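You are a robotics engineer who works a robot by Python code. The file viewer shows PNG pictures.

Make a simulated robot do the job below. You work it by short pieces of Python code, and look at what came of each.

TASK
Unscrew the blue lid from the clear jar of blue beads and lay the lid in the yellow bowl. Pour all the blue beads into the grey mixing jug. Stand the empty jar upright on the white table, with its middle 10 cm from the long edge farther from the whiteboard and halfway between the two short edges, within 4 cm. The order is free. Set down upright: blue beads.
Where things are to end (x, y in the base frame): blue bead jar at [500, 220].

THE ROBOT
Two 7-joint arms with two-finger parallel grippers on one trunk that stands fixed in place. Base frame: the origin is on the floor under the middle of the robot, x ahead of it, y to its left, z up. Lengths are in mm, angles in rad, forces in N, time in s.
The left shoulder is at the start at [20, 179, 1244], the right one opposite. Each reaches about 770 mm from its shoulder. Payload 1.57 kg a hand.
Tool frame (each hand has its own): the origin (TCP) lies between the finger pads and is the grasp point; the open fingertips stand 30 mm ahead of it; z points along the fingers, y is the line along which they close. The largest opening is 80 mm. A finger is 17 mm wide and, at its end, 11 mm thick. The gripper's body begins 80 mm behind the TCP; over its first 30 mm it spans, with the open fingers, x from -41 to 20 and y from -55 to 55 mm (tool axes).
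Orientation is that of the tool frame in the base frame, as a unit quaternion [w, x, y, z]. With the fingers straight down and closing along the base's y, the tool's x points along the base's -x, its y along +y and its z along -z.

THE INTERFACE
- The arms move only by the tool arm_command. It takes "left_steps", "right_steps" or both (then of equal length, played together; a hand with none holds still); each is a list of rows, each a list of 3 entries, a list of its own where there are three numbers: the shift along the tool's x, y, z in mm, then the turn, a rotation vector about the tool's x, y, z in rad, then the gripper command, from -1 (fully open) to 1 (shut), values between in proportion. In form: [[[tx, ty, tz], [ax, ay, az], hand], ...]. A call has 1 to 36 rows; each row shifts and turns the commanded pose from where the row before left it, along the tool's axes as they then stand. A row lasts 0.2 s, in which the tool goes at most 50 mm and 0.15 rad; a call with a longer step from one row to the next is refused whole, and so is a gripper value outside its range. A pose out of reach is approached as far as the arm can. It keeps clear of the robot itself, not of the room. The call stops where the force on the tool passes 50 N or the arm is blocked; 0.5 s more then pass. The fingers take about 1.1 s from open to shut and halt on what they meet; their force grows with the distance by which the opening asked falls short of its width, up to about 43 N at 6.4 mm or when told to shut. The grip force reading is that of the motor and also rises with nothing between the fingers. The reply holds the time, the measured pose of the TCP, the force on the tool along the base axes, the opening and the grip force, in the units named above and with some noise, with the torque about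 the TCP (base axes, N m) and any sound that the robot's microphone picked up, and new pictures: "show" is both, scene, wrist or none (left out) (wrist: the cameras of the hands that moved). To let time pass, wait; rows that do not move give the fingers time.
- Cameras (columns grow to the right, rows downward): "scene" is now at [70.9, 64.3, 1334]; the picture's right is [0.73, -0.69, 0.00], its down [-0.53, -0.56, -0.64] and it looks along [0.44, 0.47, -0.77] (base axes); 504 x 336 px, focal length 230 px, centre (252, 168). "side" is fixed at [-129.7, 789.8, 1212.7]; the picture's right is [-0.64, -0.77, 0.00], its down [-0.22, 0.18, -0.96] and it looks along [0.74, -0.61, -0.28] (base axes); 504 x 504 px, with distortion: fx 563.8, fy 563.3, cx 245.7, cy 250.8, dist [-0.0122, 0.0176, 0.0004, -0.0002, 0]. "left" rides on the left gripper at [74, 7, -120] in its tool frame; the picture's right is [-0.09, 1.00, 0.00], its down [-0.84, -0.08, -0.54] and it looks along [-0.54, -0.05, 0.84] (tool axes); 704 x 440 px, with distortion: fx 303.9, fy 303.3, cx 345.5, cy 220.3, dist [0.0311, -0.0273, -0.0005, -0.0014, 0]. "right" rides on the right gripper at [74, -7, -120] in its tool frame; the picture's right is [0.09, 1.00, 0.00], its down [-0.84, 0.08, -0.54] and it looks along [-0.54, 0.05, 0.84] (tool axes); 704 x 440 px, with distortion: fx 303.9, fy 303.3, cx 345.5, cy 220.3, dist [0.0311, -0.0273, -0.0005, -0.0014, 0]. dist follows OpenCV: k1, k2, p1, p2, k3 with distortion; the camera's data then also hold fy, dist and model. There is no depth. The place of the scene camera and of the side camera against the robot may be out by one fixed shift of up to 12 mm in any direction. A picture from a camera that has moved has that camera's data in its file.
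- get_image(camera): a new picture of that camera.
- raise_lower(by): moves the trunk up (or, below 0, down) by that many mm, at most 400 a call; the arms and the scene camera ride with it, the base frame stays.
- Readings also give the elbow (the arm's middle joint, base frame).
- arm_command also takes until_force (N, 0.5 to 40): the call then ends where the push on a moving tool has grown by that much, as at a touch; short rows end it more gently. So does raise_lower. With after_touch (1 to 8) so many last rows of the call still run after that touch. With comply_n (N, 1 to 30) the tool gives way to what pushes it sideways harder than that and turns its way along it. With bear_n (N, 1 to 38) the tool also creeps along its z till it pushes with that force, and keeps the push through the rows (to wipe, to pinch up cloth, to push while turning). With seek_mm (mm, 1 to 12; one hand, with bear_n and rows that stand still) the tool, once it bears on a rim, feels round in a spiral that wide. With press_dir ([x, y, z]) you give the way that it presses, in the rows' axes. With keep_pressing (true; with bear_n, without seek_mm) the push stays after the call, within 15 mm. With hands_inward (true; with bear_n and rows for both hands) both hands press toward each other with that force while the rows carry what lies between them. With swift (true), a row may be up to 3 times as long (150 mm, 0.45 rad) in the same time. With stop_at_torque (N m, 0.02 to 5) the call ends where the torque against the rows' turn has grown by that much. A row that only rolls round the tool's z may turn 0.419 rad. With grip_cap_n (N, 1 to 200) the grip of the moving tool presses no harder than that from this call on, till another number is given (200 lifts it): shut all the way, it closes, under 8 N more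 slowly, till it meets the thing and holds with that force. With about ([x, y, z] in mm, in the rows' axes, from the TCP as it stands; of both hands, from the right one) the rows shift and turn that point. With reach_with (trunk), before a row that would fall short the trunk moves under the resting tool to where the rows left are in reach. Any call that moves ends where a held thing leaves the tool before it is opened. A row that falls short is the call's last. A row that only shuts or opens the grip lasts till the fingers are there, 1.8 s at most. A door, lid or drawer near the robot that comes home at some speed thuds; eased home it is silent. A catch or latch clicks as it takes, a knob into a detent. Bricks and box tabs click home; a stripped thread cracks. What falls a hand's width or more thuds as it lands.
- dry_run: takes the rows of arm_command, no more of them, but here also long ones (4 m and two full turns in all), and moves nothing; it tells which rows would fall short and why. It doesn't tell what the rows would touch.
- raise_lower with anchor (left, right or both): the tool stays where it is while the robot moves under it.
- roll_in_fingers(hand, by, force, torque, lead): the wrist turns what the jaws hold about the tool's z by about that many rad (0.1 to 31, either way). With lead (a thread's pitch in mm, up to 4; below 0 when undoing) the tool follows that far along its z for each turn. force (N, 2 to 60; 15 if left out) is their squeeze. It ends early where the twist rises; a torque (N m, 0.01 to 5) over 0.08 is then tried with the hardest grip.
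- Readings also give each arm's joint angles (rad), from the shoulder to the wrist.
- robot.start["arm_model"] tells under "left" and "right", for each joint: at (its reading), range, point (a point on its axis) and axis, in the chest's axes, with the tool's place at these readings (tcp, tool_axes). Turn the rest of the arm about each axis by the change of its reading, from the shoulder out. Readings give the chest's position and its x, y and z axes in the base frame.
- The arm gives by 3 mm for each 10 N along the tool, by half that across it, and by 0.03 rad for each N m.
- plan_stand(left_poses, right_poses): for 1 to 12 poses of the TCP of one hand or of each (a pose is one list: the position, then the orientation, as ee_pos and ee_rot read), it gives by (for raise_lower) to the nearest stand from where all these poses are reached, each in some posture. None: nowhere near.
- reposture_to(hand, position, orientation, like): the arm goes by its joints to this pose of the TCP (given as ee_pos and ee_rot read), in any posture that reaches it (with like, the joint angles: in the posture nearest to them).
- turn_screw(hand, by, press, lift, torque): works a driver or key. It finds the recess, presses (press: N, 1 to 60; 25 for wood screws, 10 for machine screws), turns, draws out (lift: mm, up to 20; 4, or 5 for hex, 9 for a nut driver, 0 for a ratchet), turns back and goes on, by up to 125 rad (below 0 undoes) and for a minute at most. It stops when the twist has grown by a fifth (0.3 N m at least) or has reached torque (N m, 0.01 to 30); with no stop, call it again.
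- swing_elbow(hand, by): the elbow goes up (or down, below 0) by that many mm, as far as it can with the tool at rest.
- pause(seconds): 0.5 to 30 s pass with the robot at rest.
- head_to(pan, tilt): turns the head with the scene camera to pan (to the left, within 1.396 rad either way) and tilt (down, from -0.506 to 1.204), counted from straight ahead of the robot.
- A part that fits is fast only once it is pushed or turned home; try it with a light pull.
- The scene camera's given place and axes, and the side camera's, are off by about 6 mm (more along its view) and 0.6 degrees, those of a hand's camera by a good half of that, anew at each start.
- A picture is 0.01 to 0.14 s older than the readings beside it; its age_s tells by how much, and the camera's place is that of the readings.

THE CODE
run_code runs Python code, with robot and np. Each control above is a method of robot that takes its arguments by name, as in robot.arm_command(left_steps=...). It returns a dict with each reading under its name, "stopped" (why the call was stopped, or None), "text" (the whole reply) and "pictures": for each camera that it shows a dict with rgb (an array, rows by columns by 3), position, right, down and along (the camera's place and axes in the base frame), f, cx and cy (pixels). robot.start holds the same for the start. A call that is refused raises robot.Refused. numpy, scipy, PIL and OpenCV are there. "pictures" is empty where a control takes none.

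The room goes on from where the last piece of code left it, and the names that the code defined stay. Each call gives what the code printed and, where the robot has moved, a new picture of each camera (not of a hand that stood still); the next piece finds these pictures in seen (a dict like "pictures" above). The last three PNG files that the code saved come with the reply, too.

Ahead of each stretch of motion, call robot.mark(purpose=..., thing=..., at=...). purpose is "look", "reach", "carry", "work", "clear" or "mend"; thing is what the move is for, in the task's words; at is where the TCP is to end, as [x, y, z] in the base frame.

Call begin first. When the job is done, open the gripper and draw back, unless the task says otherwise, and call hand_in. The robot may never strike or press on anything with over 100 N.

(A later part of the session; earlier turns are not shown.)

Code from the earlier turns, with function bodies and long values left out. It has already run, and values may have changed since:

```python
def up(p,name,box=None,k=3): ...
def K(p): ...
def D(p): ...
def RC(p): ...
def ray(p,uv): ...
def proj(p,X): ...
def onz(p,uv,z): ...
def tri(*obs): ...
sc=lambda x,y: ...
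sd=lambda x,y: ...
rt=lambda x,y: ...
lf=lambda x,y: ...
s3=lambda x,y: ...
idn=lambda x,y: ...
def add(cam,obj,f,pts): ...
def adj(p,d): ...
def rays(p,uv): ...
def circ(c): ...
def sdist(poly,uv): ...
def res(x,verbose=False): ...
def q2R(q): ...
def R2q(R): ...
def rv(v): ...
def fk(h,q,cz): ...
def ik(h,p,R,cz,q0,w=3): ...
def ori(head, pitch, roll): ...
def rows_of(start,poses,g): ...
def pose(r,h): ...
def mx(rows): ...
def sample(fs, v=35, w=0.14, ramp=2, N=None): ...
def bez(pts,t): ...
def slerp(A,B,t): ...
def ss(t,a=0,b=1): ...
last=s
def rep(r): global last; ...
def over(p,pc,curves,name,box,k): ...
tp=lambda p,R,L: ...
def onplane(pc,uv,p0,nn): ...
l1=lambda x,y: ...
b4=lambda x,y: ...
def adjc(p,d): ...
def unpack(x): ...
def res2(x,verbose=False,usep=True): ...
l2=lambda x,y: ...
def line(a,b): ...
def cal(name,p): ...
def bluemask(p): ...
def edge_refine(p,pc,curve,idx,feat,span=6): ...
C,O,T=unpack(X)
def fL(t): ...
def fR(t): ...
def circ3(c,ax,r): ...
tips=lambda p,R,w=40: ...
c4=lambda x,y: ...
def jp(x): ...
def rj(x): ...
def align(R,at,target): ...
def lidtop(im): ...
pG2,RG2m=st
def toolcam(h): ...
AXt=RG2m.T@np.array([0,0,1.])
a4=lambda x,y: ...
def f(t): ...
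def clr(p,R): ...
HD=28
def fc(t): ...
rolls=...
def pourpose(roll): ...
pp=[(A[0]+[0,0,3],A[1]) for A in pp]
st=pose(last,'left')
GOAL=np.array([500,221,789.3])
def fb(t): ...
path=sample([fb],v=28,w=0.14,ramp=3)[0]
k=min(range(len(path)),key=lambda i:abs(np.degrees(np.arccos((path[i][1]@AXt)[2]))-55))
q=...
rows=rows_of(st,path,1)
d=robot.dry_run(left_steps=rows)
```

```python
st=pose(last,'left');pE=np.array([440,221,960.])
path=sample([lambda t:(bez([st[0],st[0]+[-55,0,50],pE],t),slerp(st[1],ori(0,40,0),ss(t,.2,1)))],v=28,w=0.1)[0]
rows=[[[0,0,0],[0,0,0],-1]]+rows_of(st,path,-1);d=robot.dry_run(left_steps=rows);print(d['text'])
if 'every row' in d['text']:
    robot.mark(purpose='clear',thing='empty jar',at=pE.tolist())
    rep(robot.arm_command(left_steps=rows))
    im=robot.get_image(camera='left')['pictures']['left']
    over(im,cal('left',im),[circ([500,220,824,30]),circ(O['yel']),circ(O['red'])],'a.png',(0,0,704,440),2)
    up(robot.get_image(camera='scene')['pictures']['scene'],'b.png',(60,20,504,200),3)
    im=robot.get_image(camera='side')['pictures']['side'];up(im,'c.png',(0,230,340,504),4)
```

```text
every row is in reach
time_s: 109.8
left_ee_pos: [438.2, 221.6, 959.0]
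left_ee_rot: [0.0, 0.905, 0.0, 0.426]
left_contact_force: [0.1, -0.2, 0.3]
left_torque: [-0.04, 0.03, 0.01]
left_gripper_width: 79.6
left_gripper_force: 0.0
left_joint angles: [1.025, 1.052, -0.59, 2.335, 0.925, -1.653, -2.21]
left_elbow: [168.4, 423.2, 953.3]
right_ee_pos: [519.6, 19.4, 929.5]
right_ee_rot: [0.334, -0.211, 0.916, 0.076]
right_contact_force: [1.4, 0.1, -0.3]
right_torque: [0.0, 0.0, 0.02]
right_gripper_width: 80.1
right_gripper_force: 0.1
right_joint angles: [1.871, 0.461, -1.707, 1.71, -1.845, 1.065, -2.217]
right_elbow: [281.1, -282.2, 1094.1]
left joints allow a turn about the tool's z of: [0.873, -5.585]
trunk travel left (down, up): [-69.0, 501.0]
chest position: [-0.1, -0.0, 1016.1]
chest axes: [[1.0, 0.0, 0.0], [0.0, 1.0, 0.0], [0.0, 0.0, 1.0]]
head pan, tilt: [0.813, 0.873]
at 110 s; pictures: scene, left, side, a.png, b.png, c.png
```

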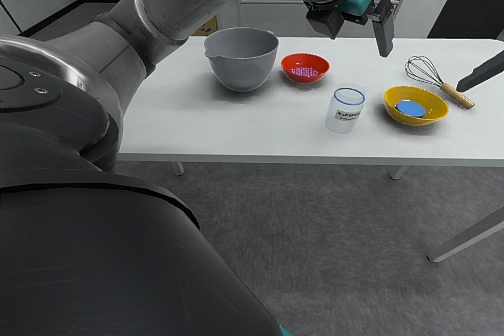

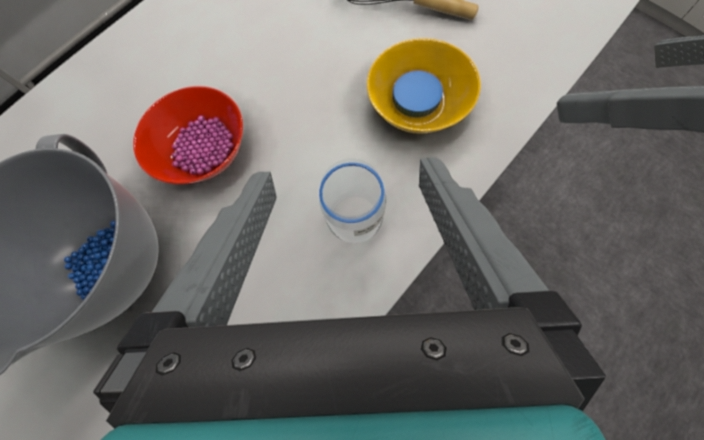

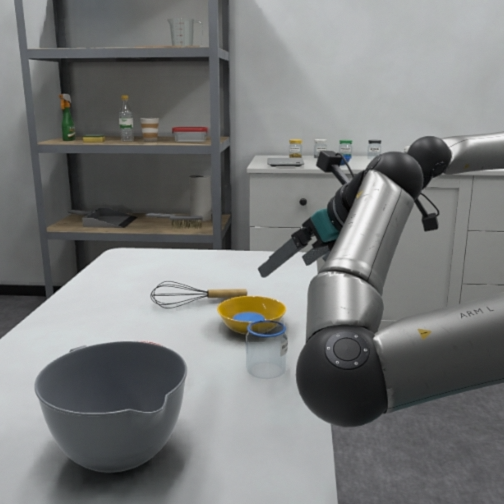

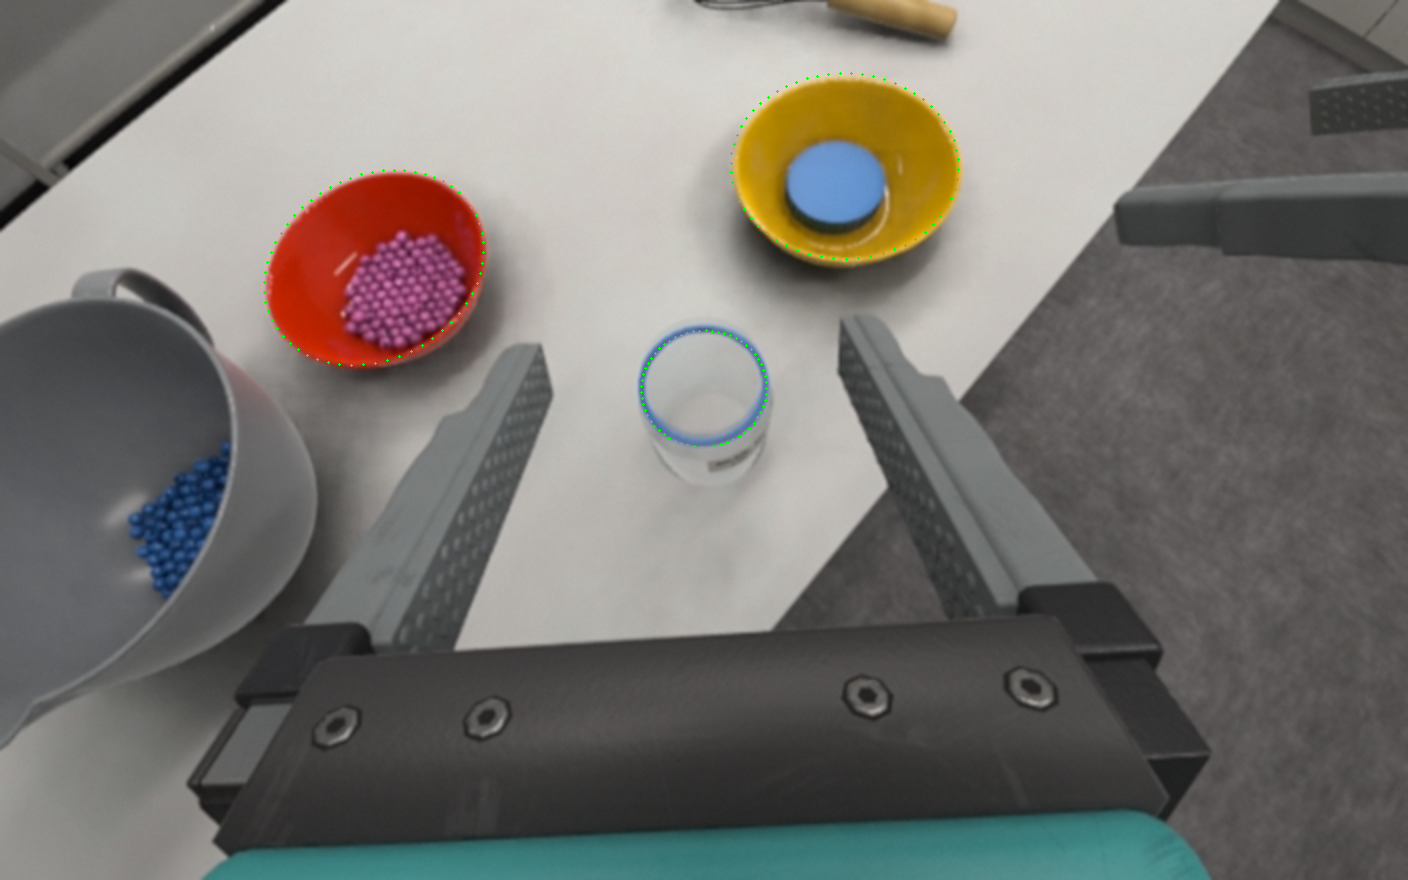

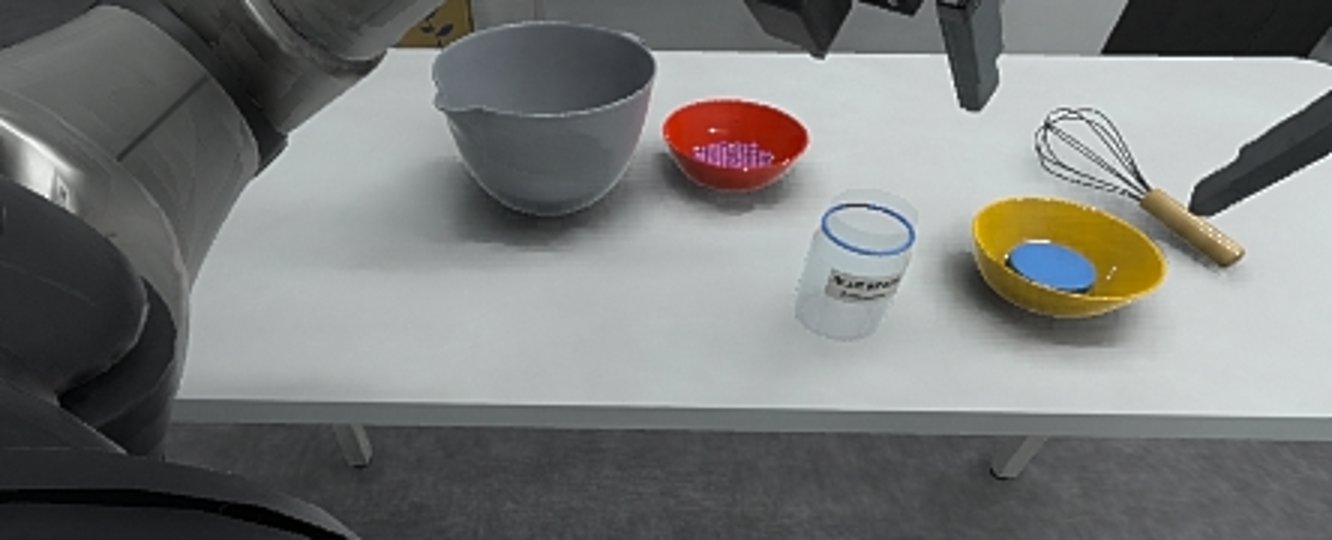

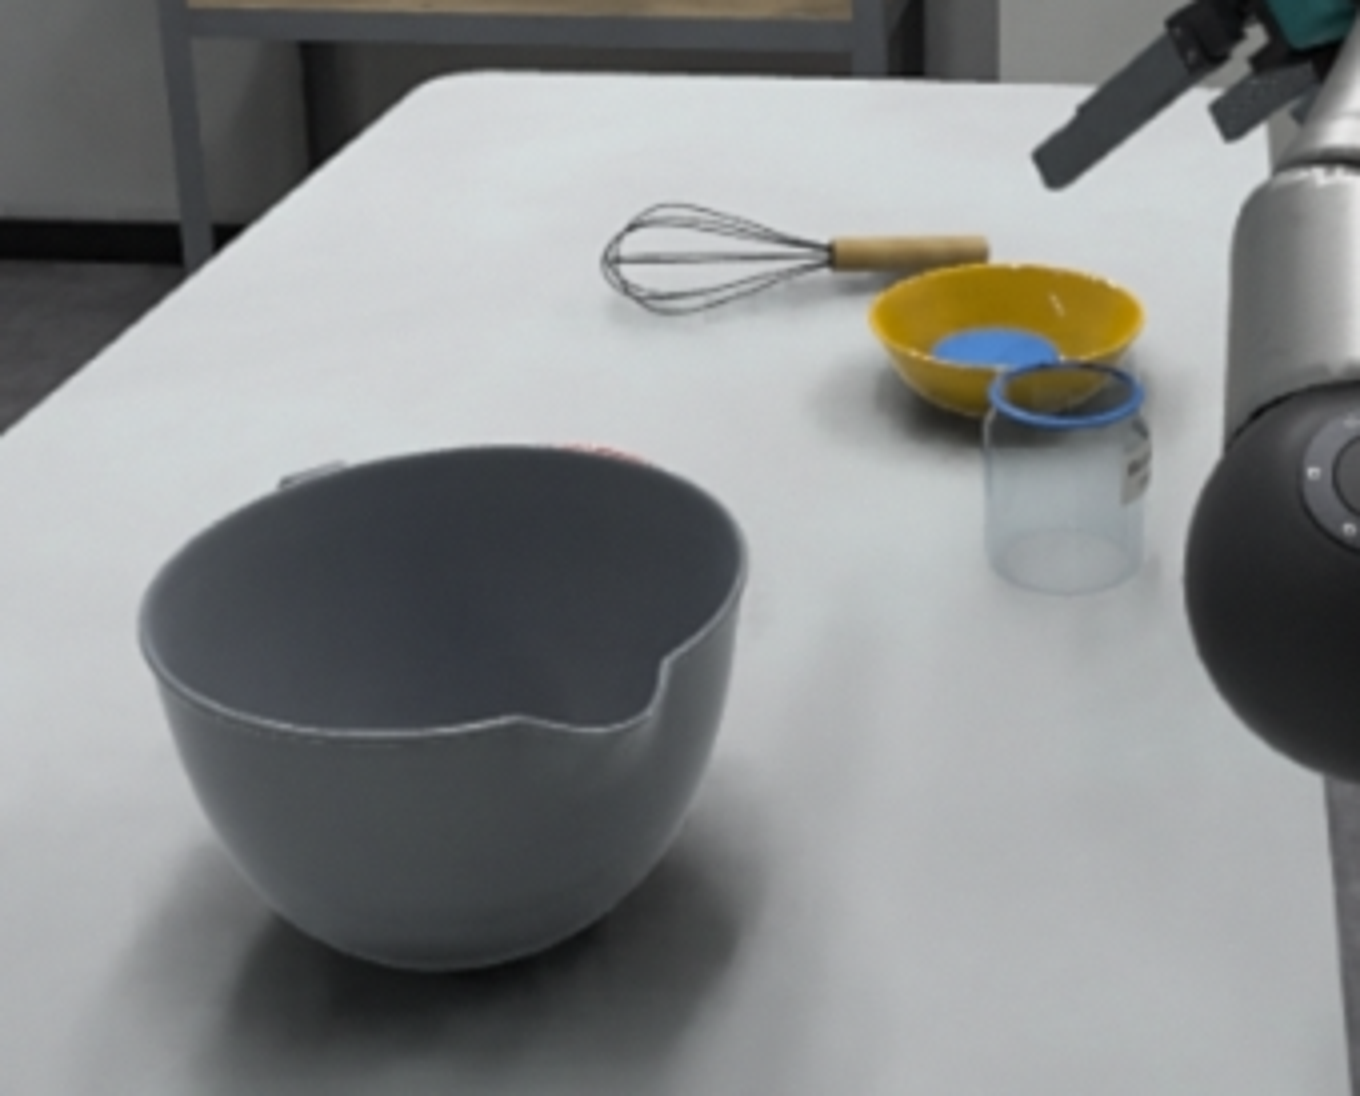

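Request:
hand_in()

```text
Handed in.
```

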